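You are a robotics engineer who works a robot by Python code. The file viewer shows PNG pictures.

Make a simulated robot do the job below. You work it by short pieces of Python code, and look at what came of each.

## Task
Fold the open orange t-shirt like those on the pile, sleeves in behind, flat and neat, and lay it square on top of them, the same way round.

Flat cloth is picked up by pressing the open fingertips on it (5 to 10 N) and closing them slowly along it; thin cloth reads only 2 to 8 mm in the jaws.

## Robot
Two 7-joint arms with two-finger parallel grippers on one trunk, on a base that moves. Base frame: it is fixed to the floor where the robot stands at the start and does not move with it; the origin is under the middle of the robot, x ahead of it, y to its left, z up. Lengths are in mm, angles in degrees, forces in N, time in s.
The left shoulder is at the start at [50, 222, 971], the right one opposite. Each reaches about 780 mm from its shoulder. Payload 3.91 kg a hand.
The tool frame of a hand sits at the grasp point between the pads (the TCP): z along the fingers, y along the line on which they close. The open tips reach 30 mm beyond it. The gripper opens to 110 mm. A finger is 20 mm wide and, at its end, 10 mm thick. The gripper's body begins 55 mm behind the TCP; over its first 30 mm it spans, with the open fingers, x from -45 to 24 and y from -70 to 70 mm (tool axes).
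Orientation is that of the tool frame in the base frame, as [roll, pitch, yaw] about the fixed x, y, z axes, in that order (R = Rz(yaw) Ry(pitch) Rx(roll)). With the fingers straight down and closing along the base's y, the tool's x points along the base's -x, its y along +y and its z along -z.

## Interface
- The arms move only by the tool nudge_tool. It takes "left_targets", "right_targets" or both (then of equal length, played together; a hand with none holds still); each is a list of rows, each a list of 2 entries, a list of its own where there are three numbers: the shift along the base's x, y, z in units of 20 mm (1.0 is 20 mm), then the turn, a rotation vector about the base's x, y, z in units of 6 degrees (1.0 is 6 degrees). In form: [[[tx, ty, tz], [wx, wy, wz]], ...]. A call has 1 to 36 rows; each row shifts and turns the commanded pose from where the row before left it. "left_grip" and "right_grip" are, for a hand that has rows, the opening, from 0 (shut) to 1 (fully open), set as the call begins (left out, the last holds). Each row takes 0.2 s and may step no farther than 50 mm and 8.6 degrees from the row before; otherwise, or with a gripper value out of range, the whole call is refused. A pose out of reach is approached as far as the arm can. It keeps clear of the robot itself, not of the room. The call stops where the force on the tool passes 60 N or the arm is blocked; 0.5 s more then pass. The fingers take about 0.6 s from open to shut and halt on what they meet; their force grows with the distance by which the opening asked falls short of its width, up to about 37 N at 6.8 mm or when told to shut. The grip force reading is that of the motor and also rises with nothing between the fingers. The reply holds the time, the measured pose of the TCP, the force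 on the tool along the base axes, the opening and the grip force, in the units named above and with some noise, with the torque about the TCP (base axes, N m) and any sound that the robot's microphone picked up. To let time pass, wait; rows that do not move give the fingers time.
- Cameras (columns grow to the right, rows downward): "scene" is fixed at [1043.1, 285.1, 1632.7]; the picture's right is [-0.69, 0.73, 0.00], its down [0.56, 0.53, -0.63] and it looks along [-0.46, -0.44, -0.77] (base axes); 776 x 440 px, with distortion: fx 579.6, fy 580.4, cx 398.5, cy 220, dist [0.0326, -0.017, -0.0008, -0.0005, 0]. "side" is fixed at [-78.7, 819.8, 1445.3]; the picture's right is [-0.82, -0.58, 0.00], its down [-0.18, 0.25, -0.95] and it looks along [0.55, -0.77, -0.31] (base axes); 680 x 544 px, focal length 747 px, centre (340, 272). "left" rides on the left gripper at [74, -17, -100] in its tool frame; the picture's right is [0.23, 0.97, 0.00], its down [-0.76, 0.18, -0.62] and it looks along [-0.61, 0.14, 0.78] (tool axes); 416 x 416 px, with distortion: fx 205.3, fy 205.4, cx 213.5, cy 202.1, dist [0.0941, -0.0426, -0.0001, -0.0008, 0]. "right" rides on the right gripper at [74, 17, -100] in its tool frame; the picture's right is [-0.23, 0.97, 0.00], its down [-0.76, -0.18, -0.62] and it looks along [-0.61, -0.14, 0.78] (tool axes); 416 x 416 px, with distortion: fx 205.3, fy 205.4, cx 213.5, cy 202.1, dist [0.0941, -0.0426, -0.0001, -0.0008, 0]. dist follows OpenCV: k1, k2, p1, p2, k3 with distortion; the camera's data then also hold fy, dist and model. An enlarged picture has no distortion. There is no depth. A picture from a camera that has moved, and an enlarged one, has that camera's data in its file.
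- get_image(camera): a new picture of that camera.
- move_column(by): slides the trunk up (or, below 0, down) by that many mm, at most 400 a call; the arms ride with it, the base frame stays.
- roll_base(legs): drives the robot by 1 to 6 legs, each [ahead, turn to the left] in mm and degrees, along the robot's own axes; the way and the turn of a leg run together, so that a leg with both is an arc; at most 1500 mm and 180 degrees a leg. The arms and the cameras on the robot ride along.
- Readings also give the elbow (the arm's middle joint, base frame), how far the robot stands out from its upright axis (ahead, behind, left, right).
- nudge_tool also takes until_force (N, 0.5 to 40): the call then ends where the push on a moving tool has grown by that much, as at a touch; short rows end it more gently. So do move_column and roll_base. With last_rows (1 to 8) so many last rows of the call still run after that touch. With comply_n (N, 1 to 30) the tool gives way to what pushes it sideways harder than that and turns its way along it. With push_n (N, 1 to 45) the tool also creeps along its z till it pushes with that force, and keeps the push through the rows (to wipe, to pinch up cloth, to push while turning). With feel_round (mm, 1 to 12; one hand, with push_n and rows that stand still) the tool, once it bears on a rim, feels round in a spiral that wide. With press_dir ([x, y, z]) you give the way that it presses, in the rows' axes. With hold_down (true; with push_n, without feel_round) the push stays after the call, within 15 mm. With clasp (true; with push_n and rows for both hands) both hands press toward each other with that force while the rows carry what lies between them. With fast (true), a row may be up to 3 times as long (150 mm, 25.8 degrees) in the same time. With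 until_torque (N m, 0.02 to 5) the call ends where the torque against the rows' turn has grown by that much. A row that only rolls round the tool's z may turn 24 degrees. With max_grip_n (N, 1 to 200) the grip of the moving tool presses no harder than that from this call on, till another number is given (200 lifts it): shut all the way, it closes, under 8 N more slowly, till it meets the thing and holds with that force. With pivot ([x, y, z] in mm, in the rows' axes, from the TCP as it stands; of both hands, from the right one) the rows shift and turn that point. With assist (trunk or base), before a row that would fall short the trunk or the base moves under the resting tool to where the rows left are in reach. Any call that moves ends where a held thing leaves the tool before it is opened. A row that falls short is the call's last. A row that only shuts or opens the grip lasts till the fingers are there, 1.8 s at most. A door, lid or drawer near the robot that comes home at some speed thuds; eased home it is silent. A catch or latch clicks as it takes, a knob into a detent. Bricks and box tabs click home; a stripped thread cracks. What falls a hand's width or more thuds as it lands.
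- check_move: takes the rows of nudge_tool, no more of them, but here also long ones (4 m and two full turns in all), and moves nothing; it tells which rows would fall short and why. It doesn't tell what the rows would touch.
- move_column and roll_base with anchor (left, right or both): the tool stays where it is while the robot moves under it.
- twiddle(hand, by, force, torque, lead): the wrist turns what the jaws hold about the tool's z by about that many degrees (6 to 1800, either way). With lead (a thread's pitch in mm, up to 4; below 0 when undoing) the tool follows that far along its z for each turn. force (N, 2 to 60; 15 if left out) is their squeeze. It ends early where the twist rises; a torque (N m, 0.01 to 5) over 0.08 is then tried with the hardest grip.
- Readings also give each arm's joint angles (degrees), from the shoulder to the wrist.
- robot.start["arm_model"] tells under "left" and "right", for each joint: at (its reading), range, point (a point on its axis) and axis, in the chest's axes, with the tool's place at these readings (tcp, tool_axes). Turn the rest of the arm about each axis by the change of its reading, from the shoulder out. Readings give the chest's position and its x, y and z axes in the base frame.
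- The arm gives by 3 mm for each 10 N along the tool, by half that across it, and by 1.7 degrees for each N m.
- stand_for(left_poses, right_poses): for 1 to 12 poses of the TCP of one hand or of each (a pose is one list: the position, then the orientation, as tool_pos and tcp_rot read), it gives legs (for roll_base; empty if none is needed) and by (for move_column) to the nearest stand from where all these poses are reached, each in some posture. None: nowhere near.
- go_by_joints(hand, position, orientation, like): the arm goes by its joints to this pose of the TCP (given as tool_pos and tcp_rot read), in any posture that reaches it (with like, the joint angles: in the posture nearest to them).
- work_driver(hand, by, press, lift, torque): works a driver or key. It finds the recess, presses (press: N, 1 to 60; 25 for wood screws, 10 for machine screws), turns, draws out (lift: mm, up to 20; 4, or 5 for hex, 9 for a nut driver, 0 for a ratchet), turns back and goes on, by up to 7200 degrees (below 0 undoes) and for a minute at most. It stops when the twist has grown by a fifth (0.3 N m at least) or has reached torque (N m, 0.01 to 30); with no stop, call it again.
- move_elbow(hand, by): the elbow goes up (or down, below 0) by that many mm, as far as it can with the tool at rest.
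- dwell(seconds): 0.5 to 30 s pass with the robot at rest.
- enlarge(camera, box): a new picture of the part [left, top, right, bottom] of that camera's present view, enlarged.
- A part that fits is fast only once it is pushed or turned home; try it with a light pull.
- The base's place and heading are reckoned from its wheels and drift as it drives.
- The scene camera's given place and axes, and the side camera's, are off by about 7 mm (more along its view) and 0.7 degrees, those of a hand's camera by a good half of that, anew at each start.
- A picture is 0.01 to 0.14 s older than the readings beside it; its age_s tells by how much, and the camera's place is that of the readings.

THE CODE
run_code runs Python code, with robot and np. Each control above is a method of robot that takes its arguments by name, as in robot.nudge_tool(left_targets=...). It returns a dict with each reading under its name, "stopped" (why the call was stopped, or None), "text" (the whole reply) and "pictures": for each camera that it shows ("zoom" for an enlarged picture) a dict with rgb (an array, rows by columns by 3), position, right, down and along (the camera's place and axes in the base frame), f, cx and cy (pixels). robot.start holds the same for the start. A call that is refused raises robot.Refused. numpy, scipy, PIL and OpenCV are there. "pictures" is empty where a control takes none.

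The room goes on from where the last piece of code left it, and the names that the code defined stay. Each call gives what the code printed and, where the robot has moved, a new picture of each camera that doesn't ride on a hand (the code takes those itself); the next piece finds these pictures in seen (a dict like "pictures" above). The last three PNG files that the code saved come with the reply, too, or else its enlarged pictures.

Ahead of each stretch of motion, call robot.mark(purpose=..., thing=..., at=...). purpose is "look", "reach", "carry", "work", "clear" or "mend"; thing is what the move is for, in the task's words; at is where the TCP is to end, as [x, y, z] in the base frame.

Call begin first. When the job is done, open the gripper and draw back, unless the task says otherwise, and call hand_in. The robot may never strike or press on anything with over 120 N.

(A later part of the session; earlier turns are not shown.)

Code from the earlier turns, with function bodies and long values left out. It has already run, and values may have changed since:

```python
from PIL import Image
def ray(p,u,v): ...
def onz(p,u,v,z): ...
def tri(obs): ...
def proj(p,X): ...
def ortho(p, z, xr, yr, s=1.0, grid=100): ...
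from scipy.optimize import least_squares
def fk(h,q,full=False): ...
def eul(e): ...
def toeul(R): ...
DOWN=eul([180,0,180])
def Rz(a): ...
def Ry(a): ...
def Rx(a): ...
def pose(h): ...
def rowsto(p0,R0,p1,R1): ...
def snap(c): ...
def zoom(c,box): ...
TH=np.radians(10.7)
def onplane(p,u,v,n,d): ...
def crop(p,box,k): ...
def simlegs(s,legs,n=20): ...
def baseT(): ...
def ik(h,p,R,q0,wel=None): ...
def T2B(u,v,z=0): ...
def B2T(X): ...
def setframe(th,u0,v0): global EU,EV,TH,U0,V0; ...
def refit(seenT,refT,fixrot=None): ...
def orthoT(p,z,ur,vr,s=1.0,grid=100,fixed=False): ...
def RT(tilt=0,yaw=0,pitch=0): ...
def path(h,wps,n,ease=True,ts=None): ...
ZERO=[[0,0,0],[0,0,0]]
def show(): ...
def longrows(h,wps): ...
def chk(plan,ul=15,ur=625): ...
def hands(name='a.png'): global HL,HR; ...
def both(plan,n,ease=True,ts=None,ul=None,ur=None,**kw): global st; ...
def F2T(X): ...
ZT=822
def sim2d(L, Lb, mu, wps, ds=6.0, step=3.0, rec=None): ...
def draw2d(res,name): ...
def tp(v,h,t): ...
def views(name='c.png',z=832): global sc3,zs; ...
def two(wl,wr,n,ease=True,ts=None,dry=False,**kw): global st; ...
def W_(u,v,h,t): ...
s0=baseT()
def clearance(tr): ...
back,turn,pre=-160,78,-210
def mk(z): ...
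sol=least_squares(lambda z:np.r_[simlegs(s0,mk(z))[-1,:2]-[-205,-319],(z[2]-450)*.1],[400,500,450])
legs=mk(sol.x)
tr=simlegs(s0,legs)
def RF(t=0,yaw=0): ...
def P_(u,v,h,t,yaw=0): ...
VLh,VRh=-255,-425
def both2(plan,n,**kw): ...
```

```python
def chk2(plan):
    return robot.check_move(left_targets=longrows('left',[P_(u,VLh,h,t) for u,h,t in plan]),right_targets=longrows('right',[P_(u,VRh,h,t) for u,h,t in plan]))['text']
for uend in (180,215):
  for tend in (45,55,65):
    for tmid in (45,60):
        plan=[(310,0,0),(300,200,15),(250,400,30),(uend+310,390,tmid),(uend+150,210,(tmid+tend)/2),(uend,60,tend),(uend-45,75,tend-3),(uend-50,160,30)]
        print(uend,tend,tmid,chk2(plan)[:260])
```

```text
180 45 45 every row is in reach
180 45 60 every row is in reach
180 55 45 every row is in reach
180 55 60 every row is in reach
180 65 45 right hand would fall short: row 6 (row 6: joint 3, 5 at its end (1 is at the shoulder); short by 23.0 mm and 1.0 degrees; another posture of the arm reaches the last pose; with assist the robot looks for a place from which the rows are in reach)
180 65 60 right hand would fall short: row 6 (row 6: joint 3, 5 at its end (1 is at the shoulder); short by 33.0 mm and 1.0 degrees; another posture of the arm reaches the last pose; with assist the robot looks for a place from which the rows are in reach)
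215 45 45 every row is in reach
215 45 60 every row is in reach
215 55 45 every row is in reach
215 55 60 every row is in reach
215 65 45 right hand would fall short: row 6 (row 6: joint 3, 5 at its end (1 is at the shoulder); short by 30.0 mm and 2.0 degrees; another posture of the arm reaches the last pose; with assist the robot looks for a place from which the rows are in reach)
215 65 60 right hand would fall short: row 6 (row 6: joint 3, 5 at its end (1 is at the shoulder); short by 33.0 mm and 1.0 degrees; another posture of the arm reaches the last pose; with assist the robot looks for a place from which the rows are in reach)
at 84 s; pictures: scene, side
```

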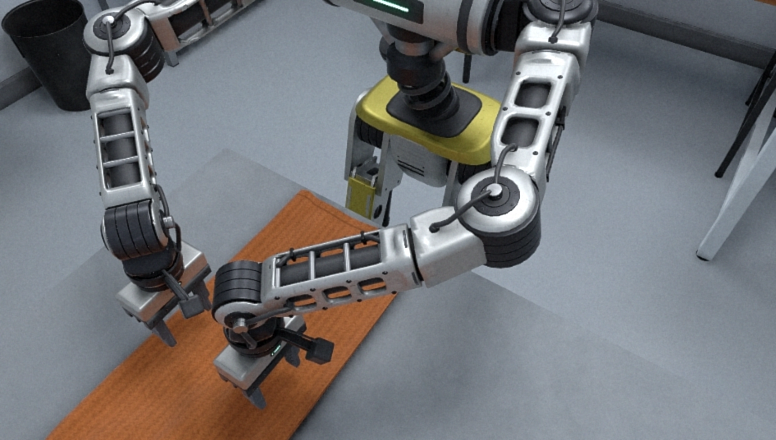

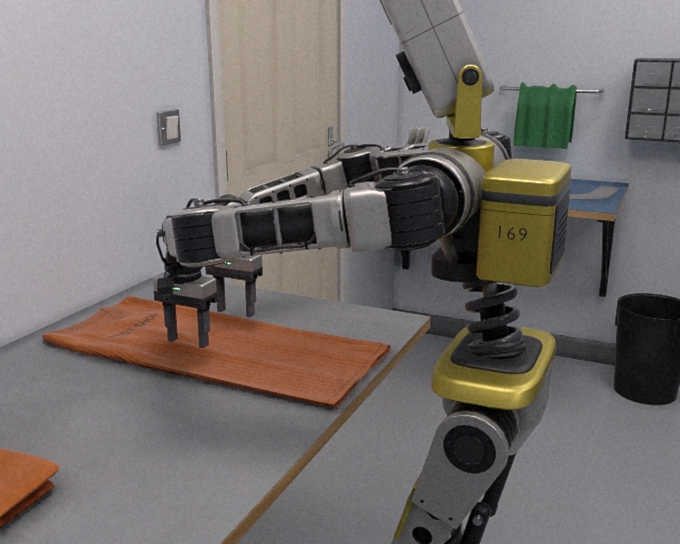

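```python
VLh,VRh=-256,-426
both2([(310,14,0),(310,-2,0)],9,ease=False,until_force=5)
robot.mark(purpose='work',thing='orange t-shirt (pinch up the half fold)',at=list(map(float,T2B(310,VRh,854))))
st=robot.nudge_tool(left_targets=[ZERO]*3,right_targets=[ZERO]*3,push_n=9); show()
for o in (48,37,26,16):
    st=robot.nudge_tool(left_targets=[ZERO],right_targets=[ZERO],push_n=9,left_grip=o/110,right_grip=o/110)
    print(o,[(st[h+'_opening'],st[h+'_grasp_force'],st[h+'_force'][2],st[h+'_tool_pos'][2]) for h in('left','right')],st['time'])
st=robot.nudge_tool(left_targets=[ZERO]*2,right_targets=[ZERO]*2,push_n=9,left_grip=0,right_grip=0); show()
hands()
z=zoom('side',[20,220,400,480]); Image.fromarray(z['rgb']).resize((1360,1088),Image.LANCZOS).save('b.png')
```

```text
left T [ 310.  -256.5  855.1] z-axis [-0. -0. -1.] F [0.2 0.1 2.4] open 60.5 gf 0.0 elbow [ 113.  -63. 1129.] q [ 76.  14. -98.  61.  83. -73. -41.]
right T [ 310.4 -425.3  854.9] z-axis [-0. -0. -1.] F [-0.1  0.6  3.4] open 60.2 gf 0.0 elbow [ 114. -616. 1132.] q [ 76.  14. -99.  61. -96.  73. -42.]
t 86.7 stopped stopped in row 9 (left hand): the force on the tool changed by as much as was asked; the commanded pose now lies on the row's line, as far along as the tool got chest z 1204.3 ["left joints allow a turn about the tool's z of: [130.0, -210.0]", "right joints allow a turn about the tool's z of: [210.0, -130.0]", "stopped in row 9 (left hand): the force on the tool changed by as much as was asked; the commanded pose now lies on the row's line, as far along as the tool got"]
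left T [ 310.1 -256.5  854. ] z-axis [ 0. -0. -1.] F [0.5 1.1 8.6] open 60.5 gf 0.0 elbow [ 113.  -63. 1128.] q [ 76.  14. -98.  60.  83. -73. -42.]
right T [ 310.5 -425.3  854.1] z-axis [-0. -0. -1.] F [-1.8  0.8  7.6] open 60.2 gf 0.1 elbow [ 114. -615. 1132.] q [ 76.  14. -99.  60. -96.  73. -42.]
t 87.6 stopped None chest z 1204.6 ["left joints allow a turn about the tool's z of: [130.0, -210.0]", "right joints allow a turn about the tool's z of: [210.0, -130.0]"]
48 [(47.2, 1.2, 9.2, 854.1), (47.9, 0.8, 8.3, 854.0)] 88.4
37 [(35.0, 1.5, 9.4, 854.1), (35.7, 1.5, 8.3, 854.0)] 89.0
26 [(25.5, 2.0, 8.7, 854.1), (25.9, 1.5, 8.8, 854.1)] 89.6
16 [(16.1, 2.4, 9.0, 854.1), (16.8, 2.5, 8.8, 854.3)] 90.2
left T [ 309.9 -256.8  854.1] z-axis [ 0. -0. -1.] F [ 1.9 -0.2  8.3] open 8.4 gf 6.9 elbow [ 113.  -64. 1128.] q [ 76.  14. -98.  60.  83. -73. -42.]
right T [ 311.4 -424.6  854.2] z-axis [-0.  0. -1.] F [-1.9  0.1  9.4] open 7.3 gf 32.5 elbow [ 113. -615. 1131.] q [ 76.  14. -99.  60. -96.  73. -42.]
t 95.6 stopped None chest z 1204.5 ["left joints allow a turn about the tool's z of: [130.0, -210.0]", "right joints allow a turn about the tool's z of: [210.0, -130.0]"]
at 96 s; pictures: scene, side, a.png, b.png
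```

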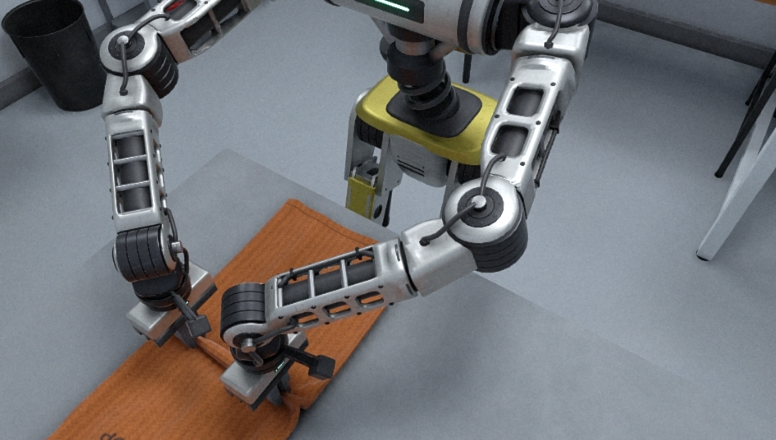

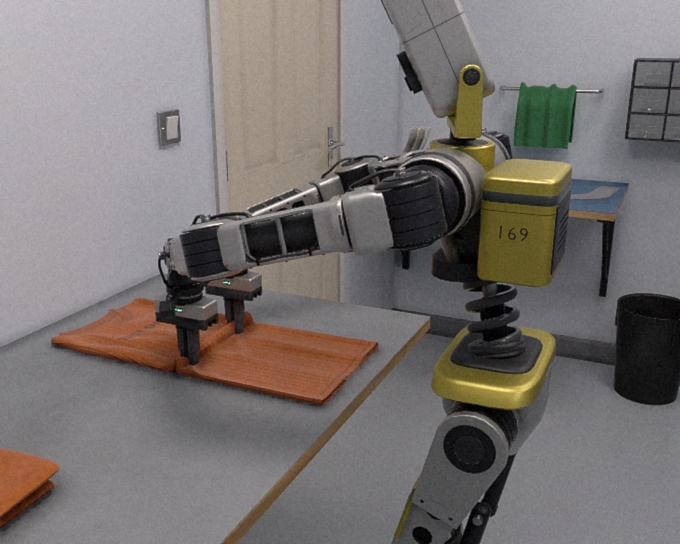

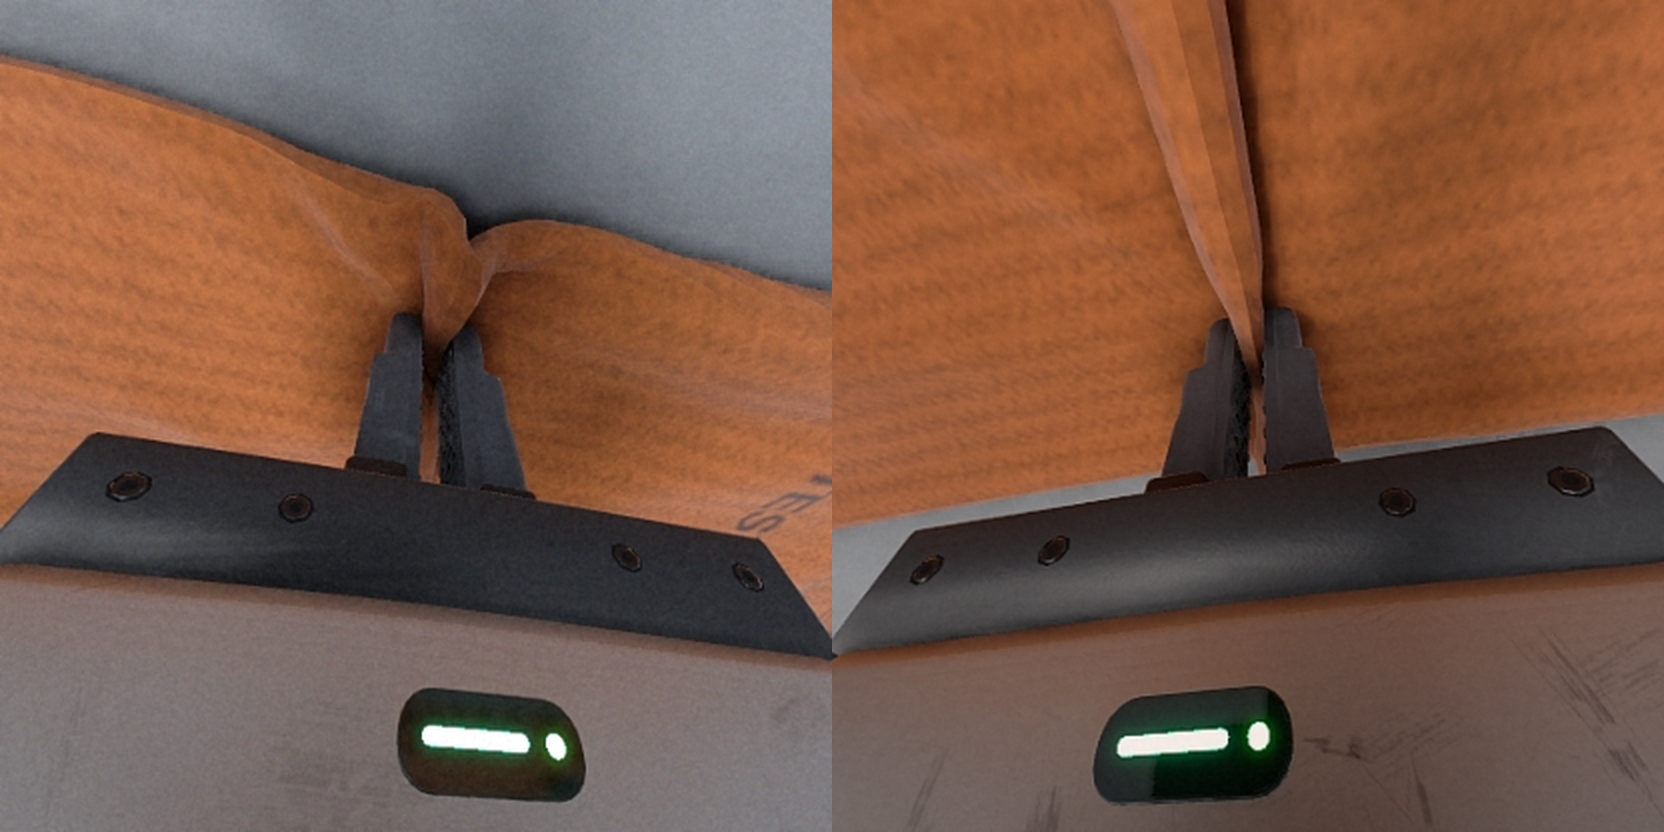

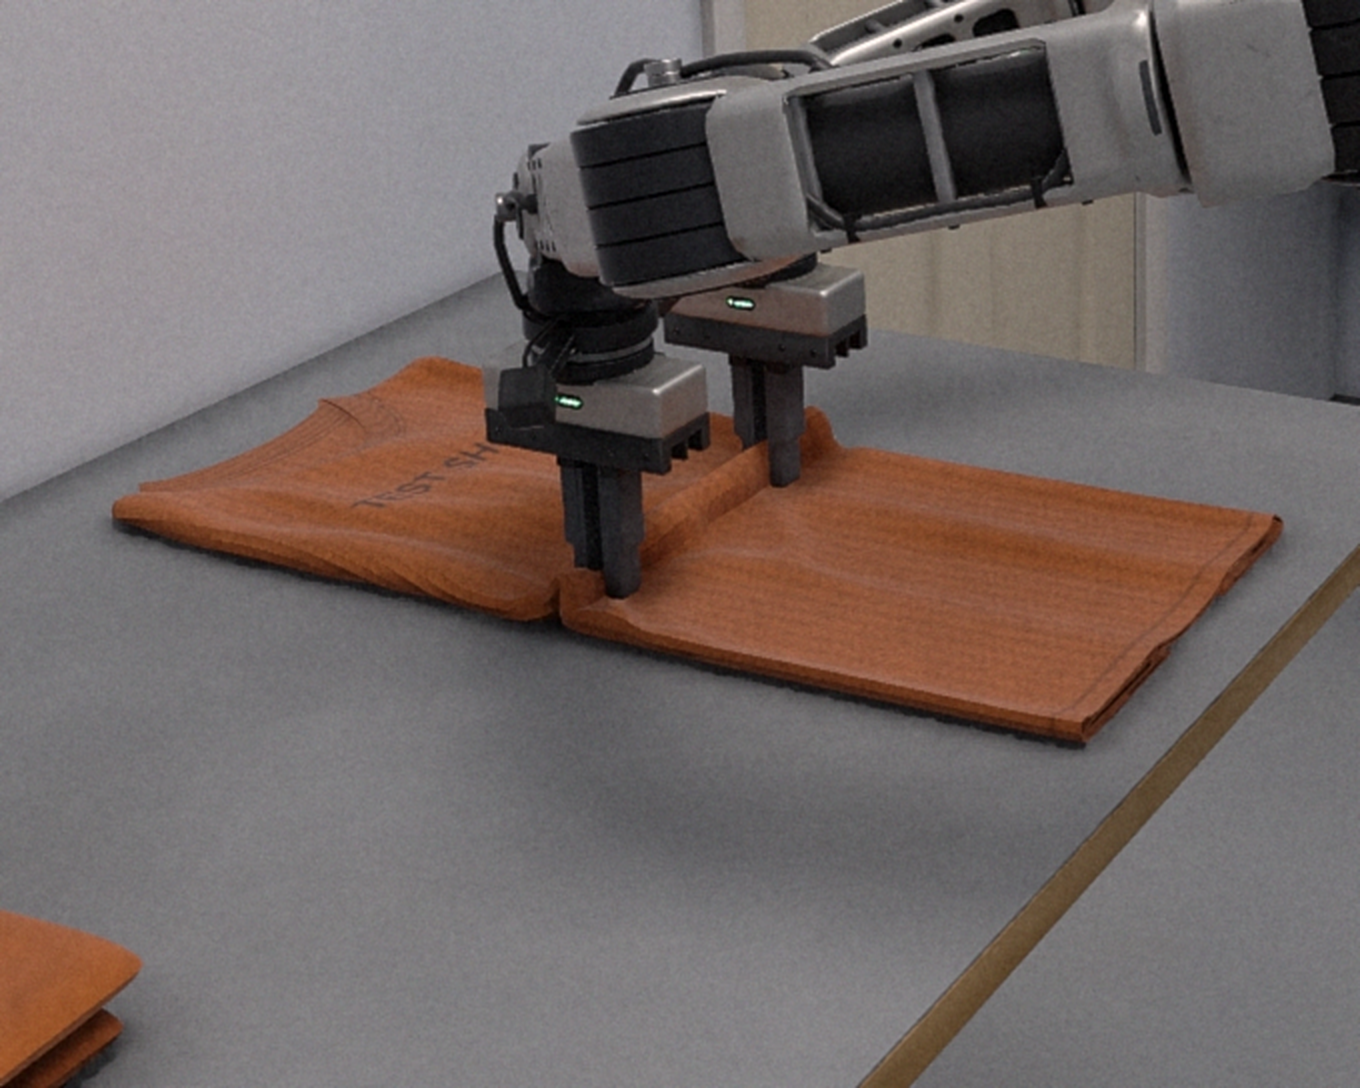

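```python
up=[[0,0,0.1],[0,0,0]]
st=robot.nudge_tool(left_targets=[up,up,ZERO],right_targets=[up,up,ZERO],left_grip=0,right_grip=0); show()
z=zoom('left',[170,80,280,190]); Image.fromarray(z['rgb']).resize((832,832),Image.LANCZOS).save('a.png')
```

```text
left T [ 310.3 -257.   854.6] z-axis [-0. -0. -1.] F [0.9 0.1 3.7] open 8.0 gf 6.6 elbow [ 113.  -64. 1128.] q [ 76.  14. -98.  60.  83. -74. -41.]
right T [ 311.3 -424.7  854.6] z-axis [-0.  0. -1.] F [-1.1  0.4  3.8] open 7.3 gf 32.2 elbow [ 114. -616. 1132.] q [ 76.  14. -99.  60. -96.  73. -42.]
t 96.3 stopped None chest z 1204.2 ["left joints allow a turn about the tool's z of: [130.0, -210.0]", "right joints allow a turn about the tool's z of: [210.0, -130.0]"]
at 96 s; pictures: scene, side, a.png
```

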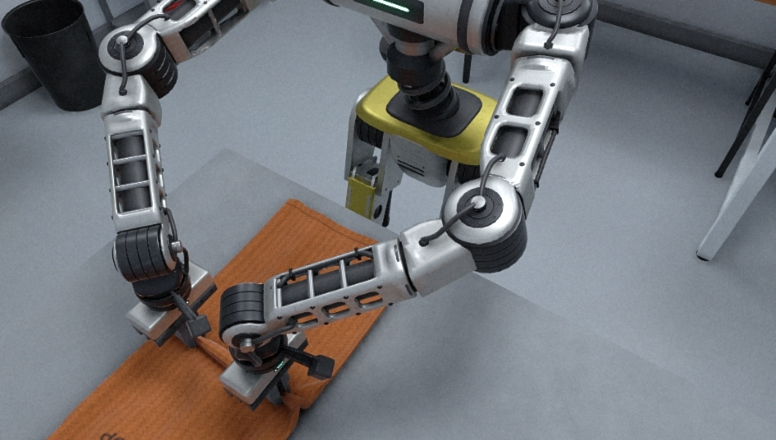

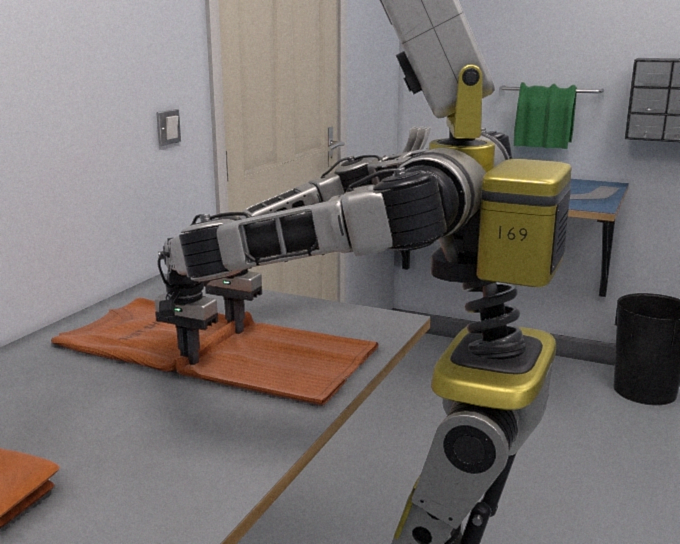

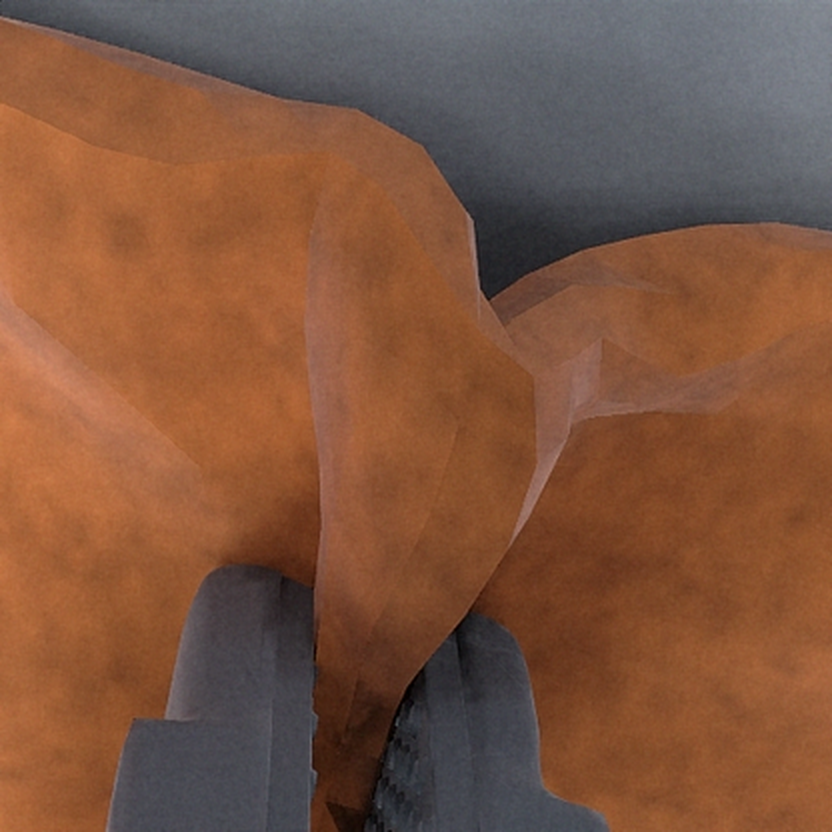

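```python
robot.mark(purpose='work',thing='orange t-shirt (lift at mid-length to fold it in half)',at=list(map(float,T2B(250,VRh,1240))))
VLh,VRh=-255.5,-426
both2([(310,30,0),(308,130,3)],10,left_grip=0,right_grip=0,max_grip_n=30)
hands()
z=zoom('side',[20,220,400,480]); Image.fromarray(z['rgb']).resize((1360,1088),Image.LANCZOS).save('b.png')
```

```text
left T [ 306.5 -255.   981. ] z-axis [ 0.05  0.   -1.  ] F [-0.3 -1.9 -0.6] open 5.9 gf 34.3 elbow [ 115.  -32. 1193.] q [ 88.  20. -93.  75.  87. -84. -35.]
right T [ 305.4 -427.1  980.3] z-axis [ 0.05 -0.01 -1.  ] F [ 0.3  0.5 -0.1] open 7.3 gf 32.1 elbow [ 115. -649. 1197.] q [ 89.  21. -95.  76. -92.  83. -34.]
t 98.8 stopped None chest z 1204.3 ["left joints allow a turn about the tool's z of: [130.0, -210.0]", "right joints allow a turn about the tool's z of: [210.0, -130.0]"]
at 99 s; pictures: scene, side, a.png, b.png
```

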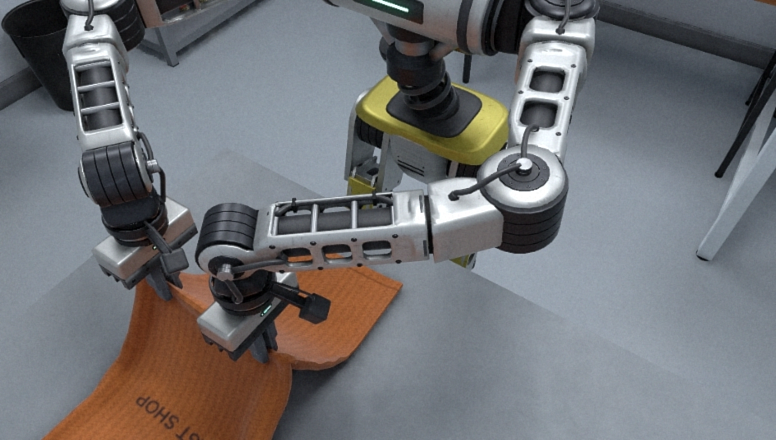

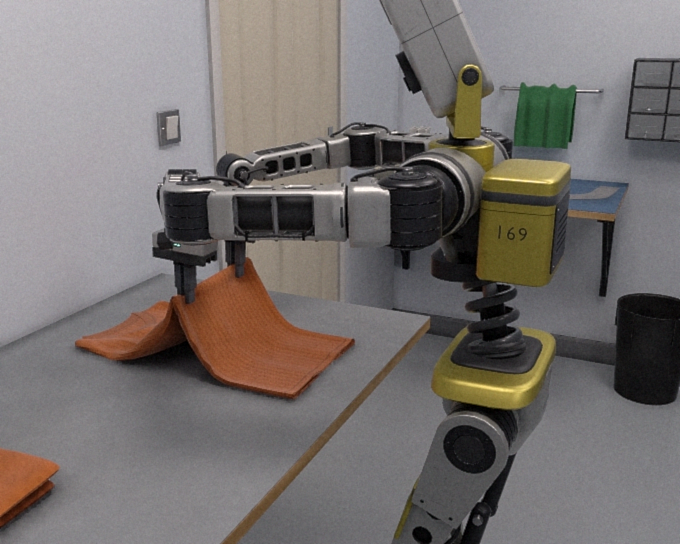

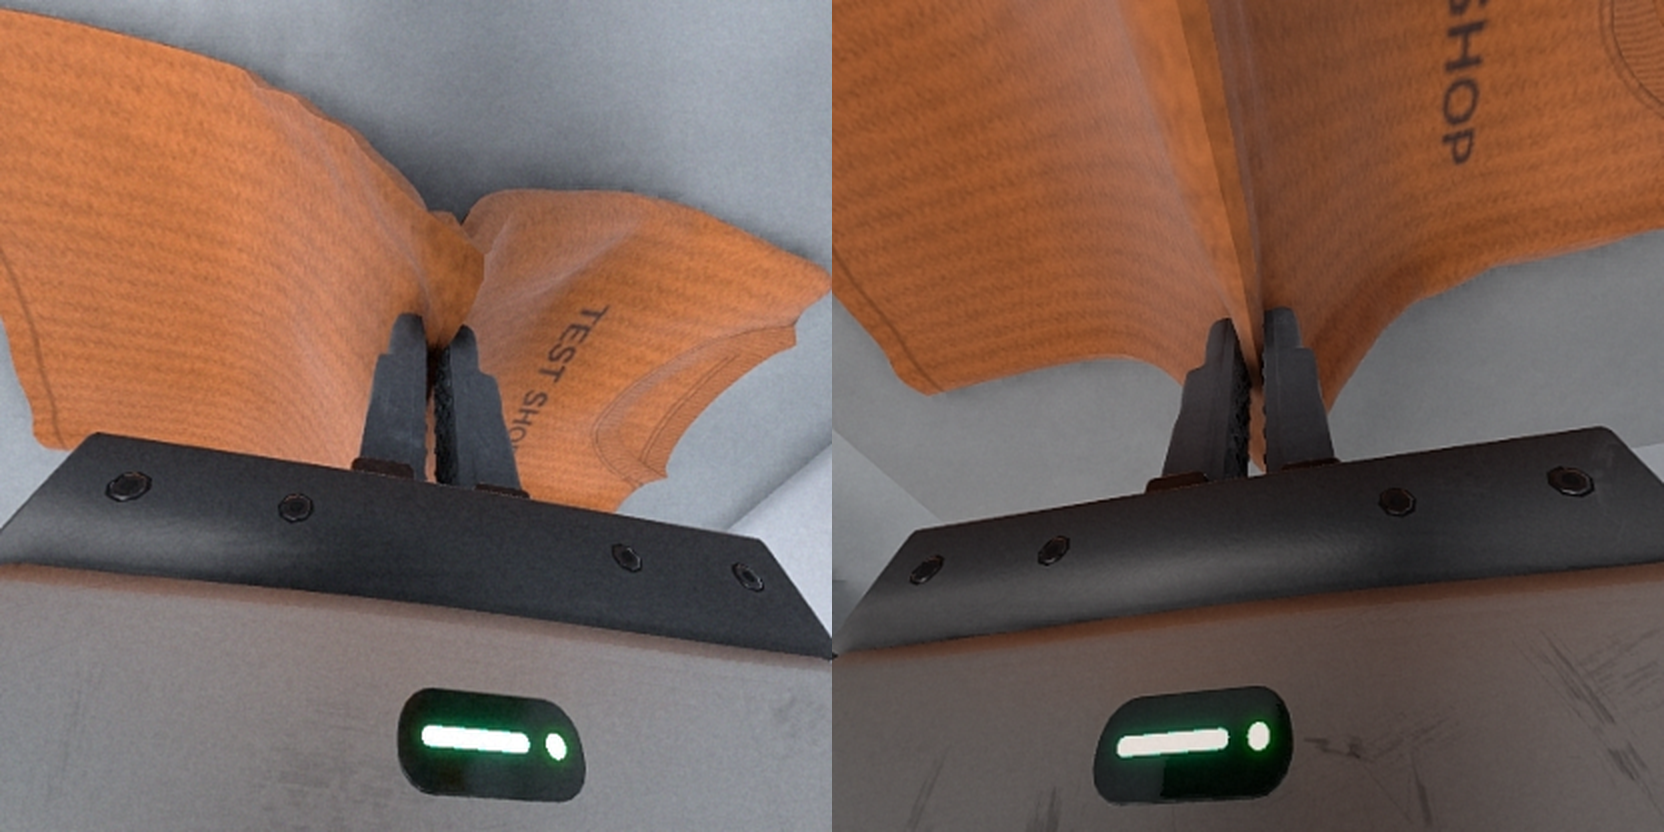

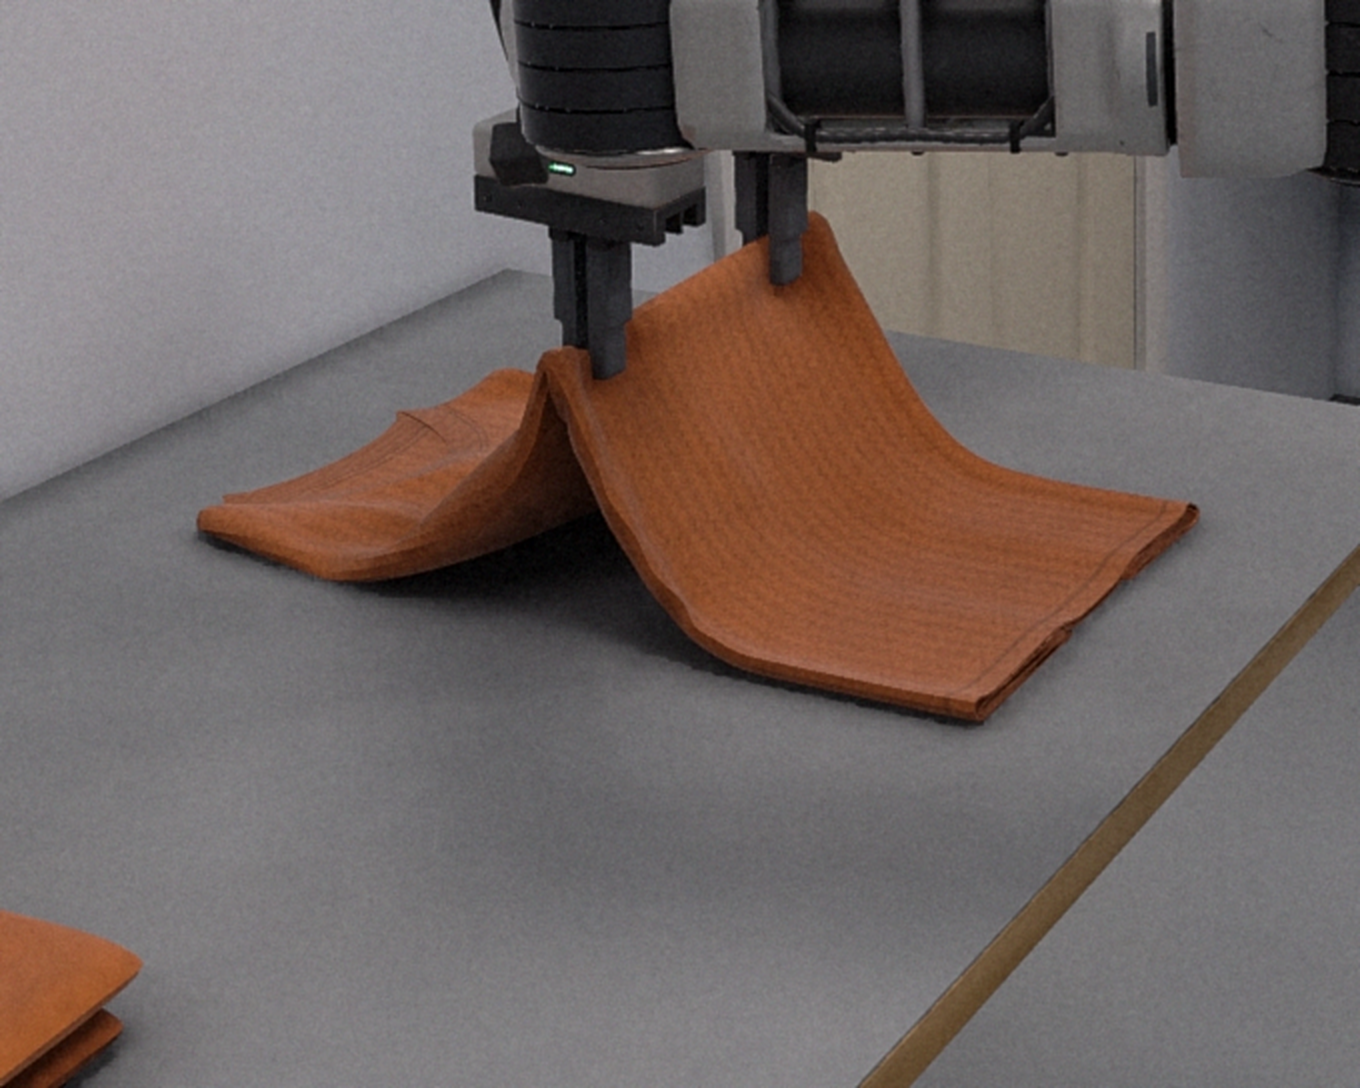

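```python
both2([(304,260,10),(295,350,17),(285,410,24)],20)
st=robot.dwell(seconds=0.5)
hands()
z=zoom('side',[60,100,400,400]); Image.fromarray(z['rgb']).resize((1360,1088),Image.LANCZOS).save('b.png')
```

```text
left T [ 273.  -255.  1259.2] z-axis [ 0.41 -0.   -0.91] F [ 0.6 -2.1 -0.1] open 5.9 gf 33.9 elbow [  81.  -12. 1327.] q [ 115.   24.  -81.   87.   91. -100.  -27.]
right T [ 273.1 -425.7 1258.7] z-axis [ 0.41  0.   -0.91] F [ 0.3 -0.2 -0.7] open 7.3 gf 31.8 elbow [  77. -670. 1332.] q [117.  25. -83.  87. -88.  98. -28.]
t 103.3 stopped None chest z 1204.1 ["left joints allow a turn about the tool's z of: [140.0, -200.0]", "right joints allow a turn about the tool's z of: [200.0, -140.0]"]
at 104 s; pictures: scene, side, a.png, b.png
```

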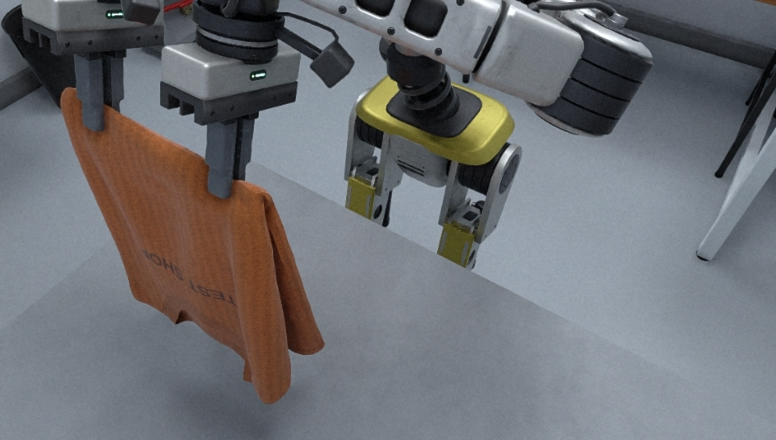

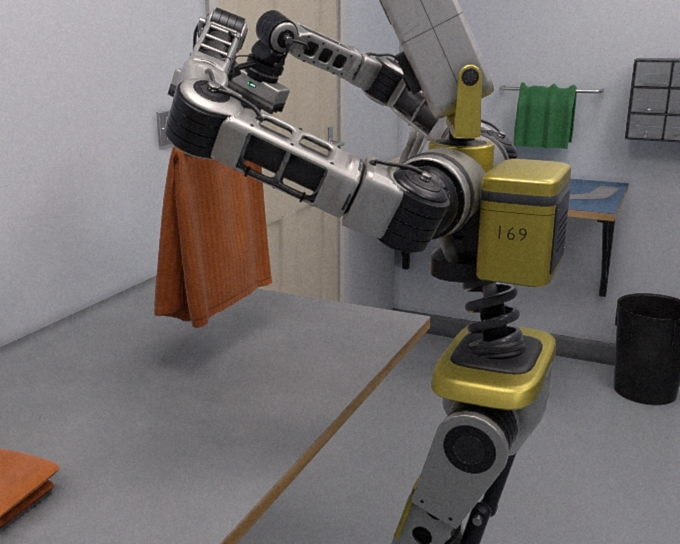

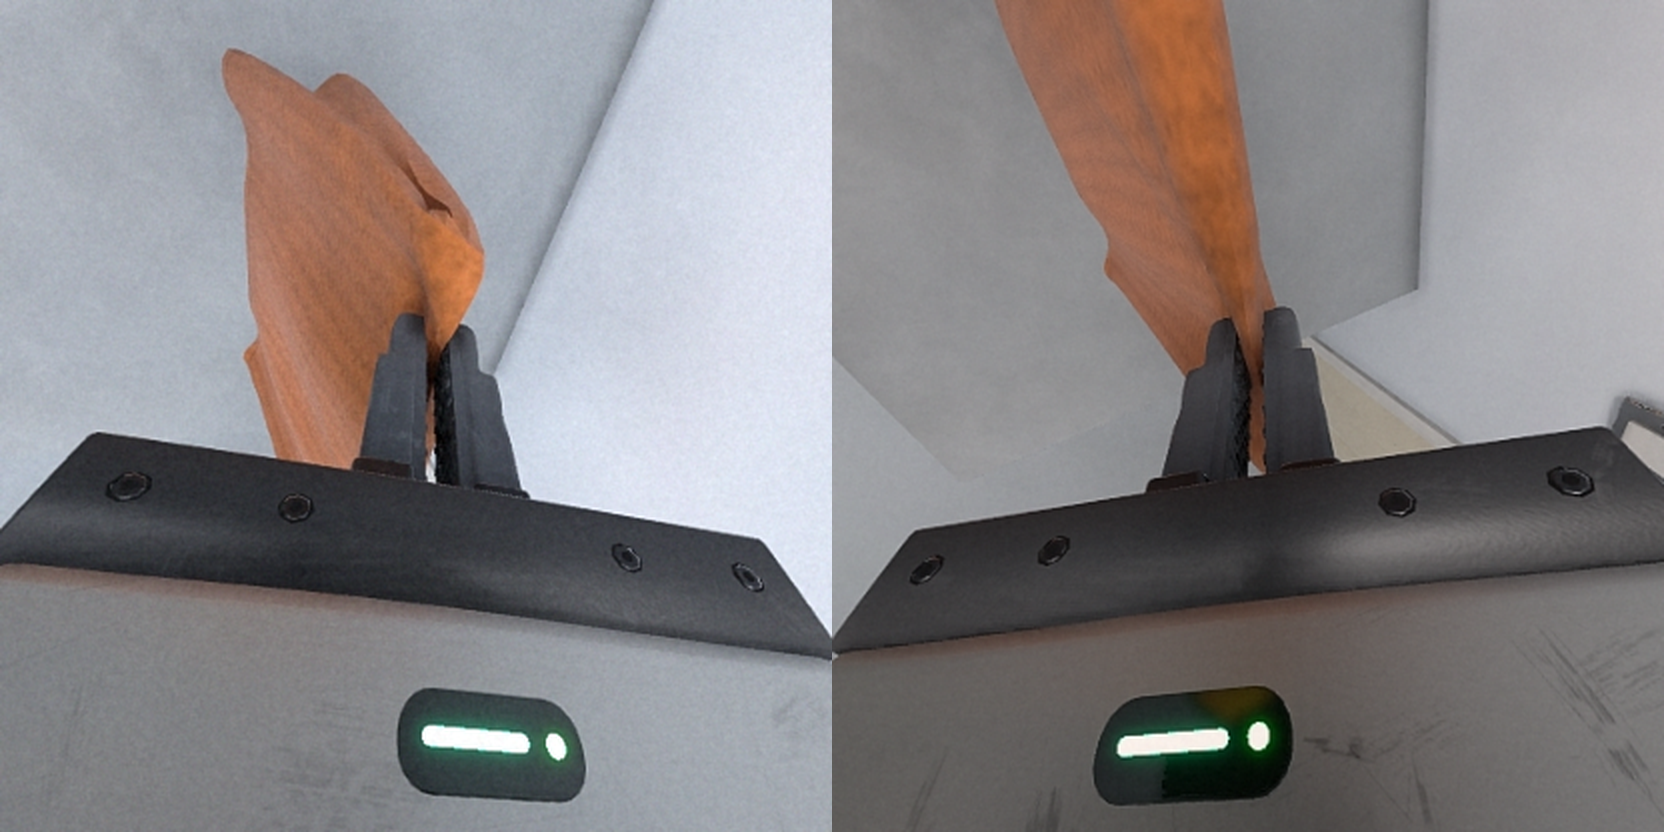

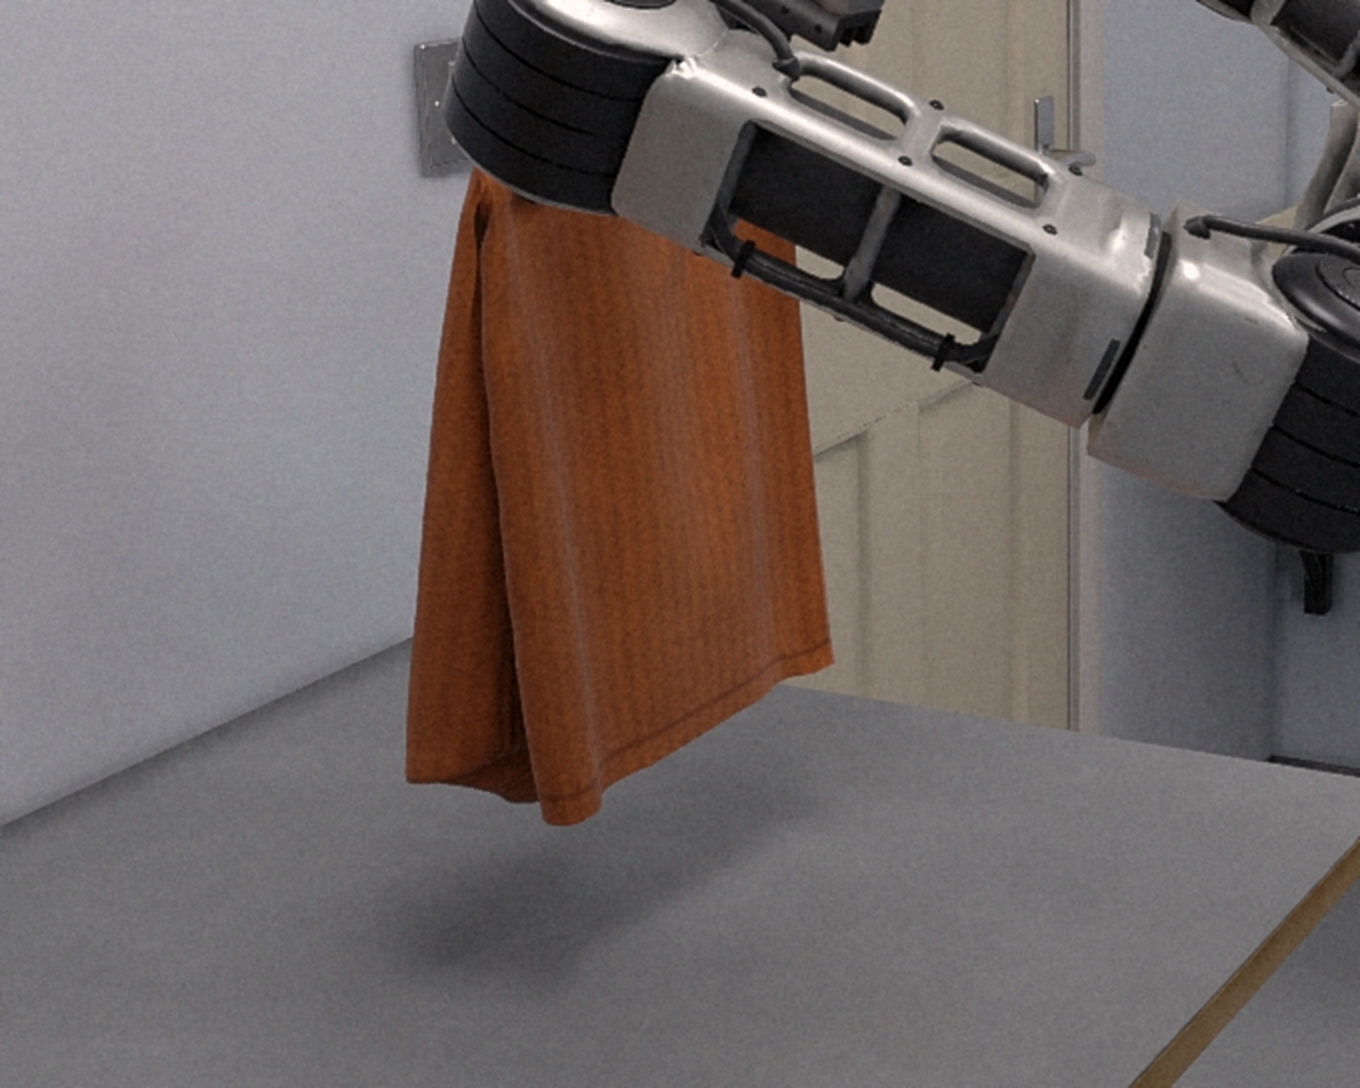

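```python
z=zoom('scene',[40,150,380,430]); Image.fromarray(z['rgb']).resize((1552,880),Image.LANCZOS).save('a.png')
s0=baseT(); print(s0)
def clear2(tr):
    pts=[(a,b) for a in(0,-100,-230) for b in(-225,225)]
    m=1e9;mv=-1e9
    for x,y,h in tr:
        c,s=np.cos(np.radians(h)),np.sin(np.radians(h))
        for a,b in pts: m=min(m,-29-(x+a*c-b*s))
        for a,b in[(470,150),(540,150)]:
            if x+a*c-b*s>-30: mv=max(mv,y+a*s+b*c)
    return round(m),round(mv)
for back,turn in[(-300,45),(-350,50),(-250,55),(-400,45),(-300,60)]:
    def mk(z): return [[float(back/3),0.],[float(back*2/3),float(turn)],[float(z[0]),0.],[float(z[1]),float(-(s0[2]+turn))]]
    sol=least_squares(lambda z:simlegs(s0,mk(z))[-1,:2]-[-200,280],[400,300])
    legs=mk(sol.x); tr=simlegs(s0,legs); print(np.round(legs).tolist(),clear2(tr),tr[:,0].min().round())
```

```text
(np.float64(-220.08783042512084), np.float64(-337.71470090408616), np.float64(0.016452833866853922))
[[-100.0, 0.0], [-200.0, 45.0], [1371.0, 0.0], [-743.0, -45.0]] (-657, 1045) -500.0
[[-117.0, 0.0], [-233.0, 50.0], [1188.0, 0.0], [-480.0, -50.0]] (-423, 987) -542.0
[[-83.0, 0.0], [-167.0, 55.0], [1083.0, 0.0], [-440.0, -55.0]] (-389, 1004) -446.0
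[[-133.0, 0.0], [-267.0, 45.0], [1337.0, 0.0], [-613.0, -45.0]] (-540, 997) -593.0
[[-100.0, 0.0], [-200.0, 60.0], [950.0, 0.0], [-229.0, -60.0]] (-213, 932) -485.0
at 104 s; pictures: a.png
```

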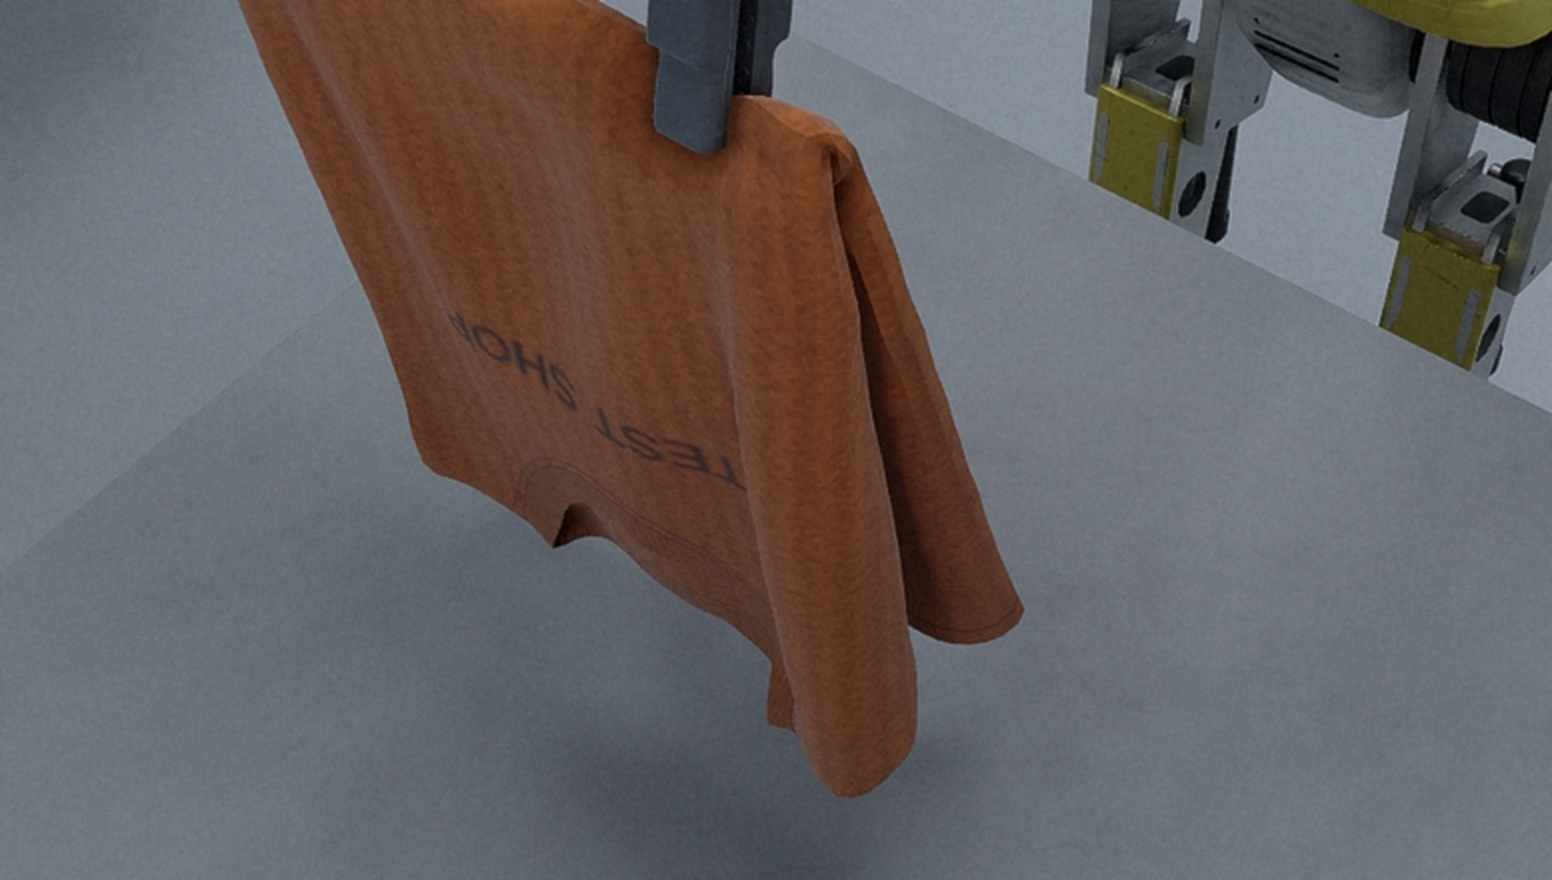

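```python
def mk(z): return [[-220.,-78.],[float(z[0]),0.],[float(z[1]),float(78-s0[2])]]
sol=least_squares(lambda z:simlegs(s0,mk(z))[-1,:2]-[-158,280],[-500,300])
legs=mk(sol.x); tr=simlegs(s0,legs); print(np.round(legs).tolist(),clear2(tr),tr[:,0].min().round(),tr[:,1].max().round())
if clear2(tr)[0]>90:
    robot.mark(purpose='carry',thing='folded orange t-shirt to the pile',at=list(map(float,T2B(335,195,1259))))
    st=robot.roll_base(legs=legs); show(); print(baseT())
    st=robot.dwell(seconds=0.8)
    hands()
    Image.fromarray(np.hstack([orthoT(HL,ZT,(-100,750),(-200,600),1.2,50),orthoT(HR,ZT,(-100,750),(-200,600),1.2,50)])).save('b.png')
```

```text
[[-220.0, -78.0], [-825.0, 0.0], [545.0, 78.0]] (129, 430) -550.0 597.0
left T [ 322.4  408.2 1259.7] z-axis [ 0.41  0.02 -0.91] F [-0.1 -1.9  0.4] open 5.6 gf 33.2 elbow [ 118.  642. 1327.] q [ 115.   24.  -81.   87.   91. -100.  -27.]
right T [ 330.4  237.7 1259.3] z-axis [ 0.41  0.02 -0.91] F [ 1.4  0.5 -0.5] open 7.0 gf 30.8 elbow [ 145.  -15. 1332.] q [117.  25. -83.  87. -88.  98. -28.]
t 115.7 stopped None chest z 1204.2 ['cut short: leg 3']
(np.float64(-165.0594878624255), np.float64(301.9067351929248), np.float64(2.816452833866853))
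at 117 s; pictures: scene, side, a.png, b.png
```

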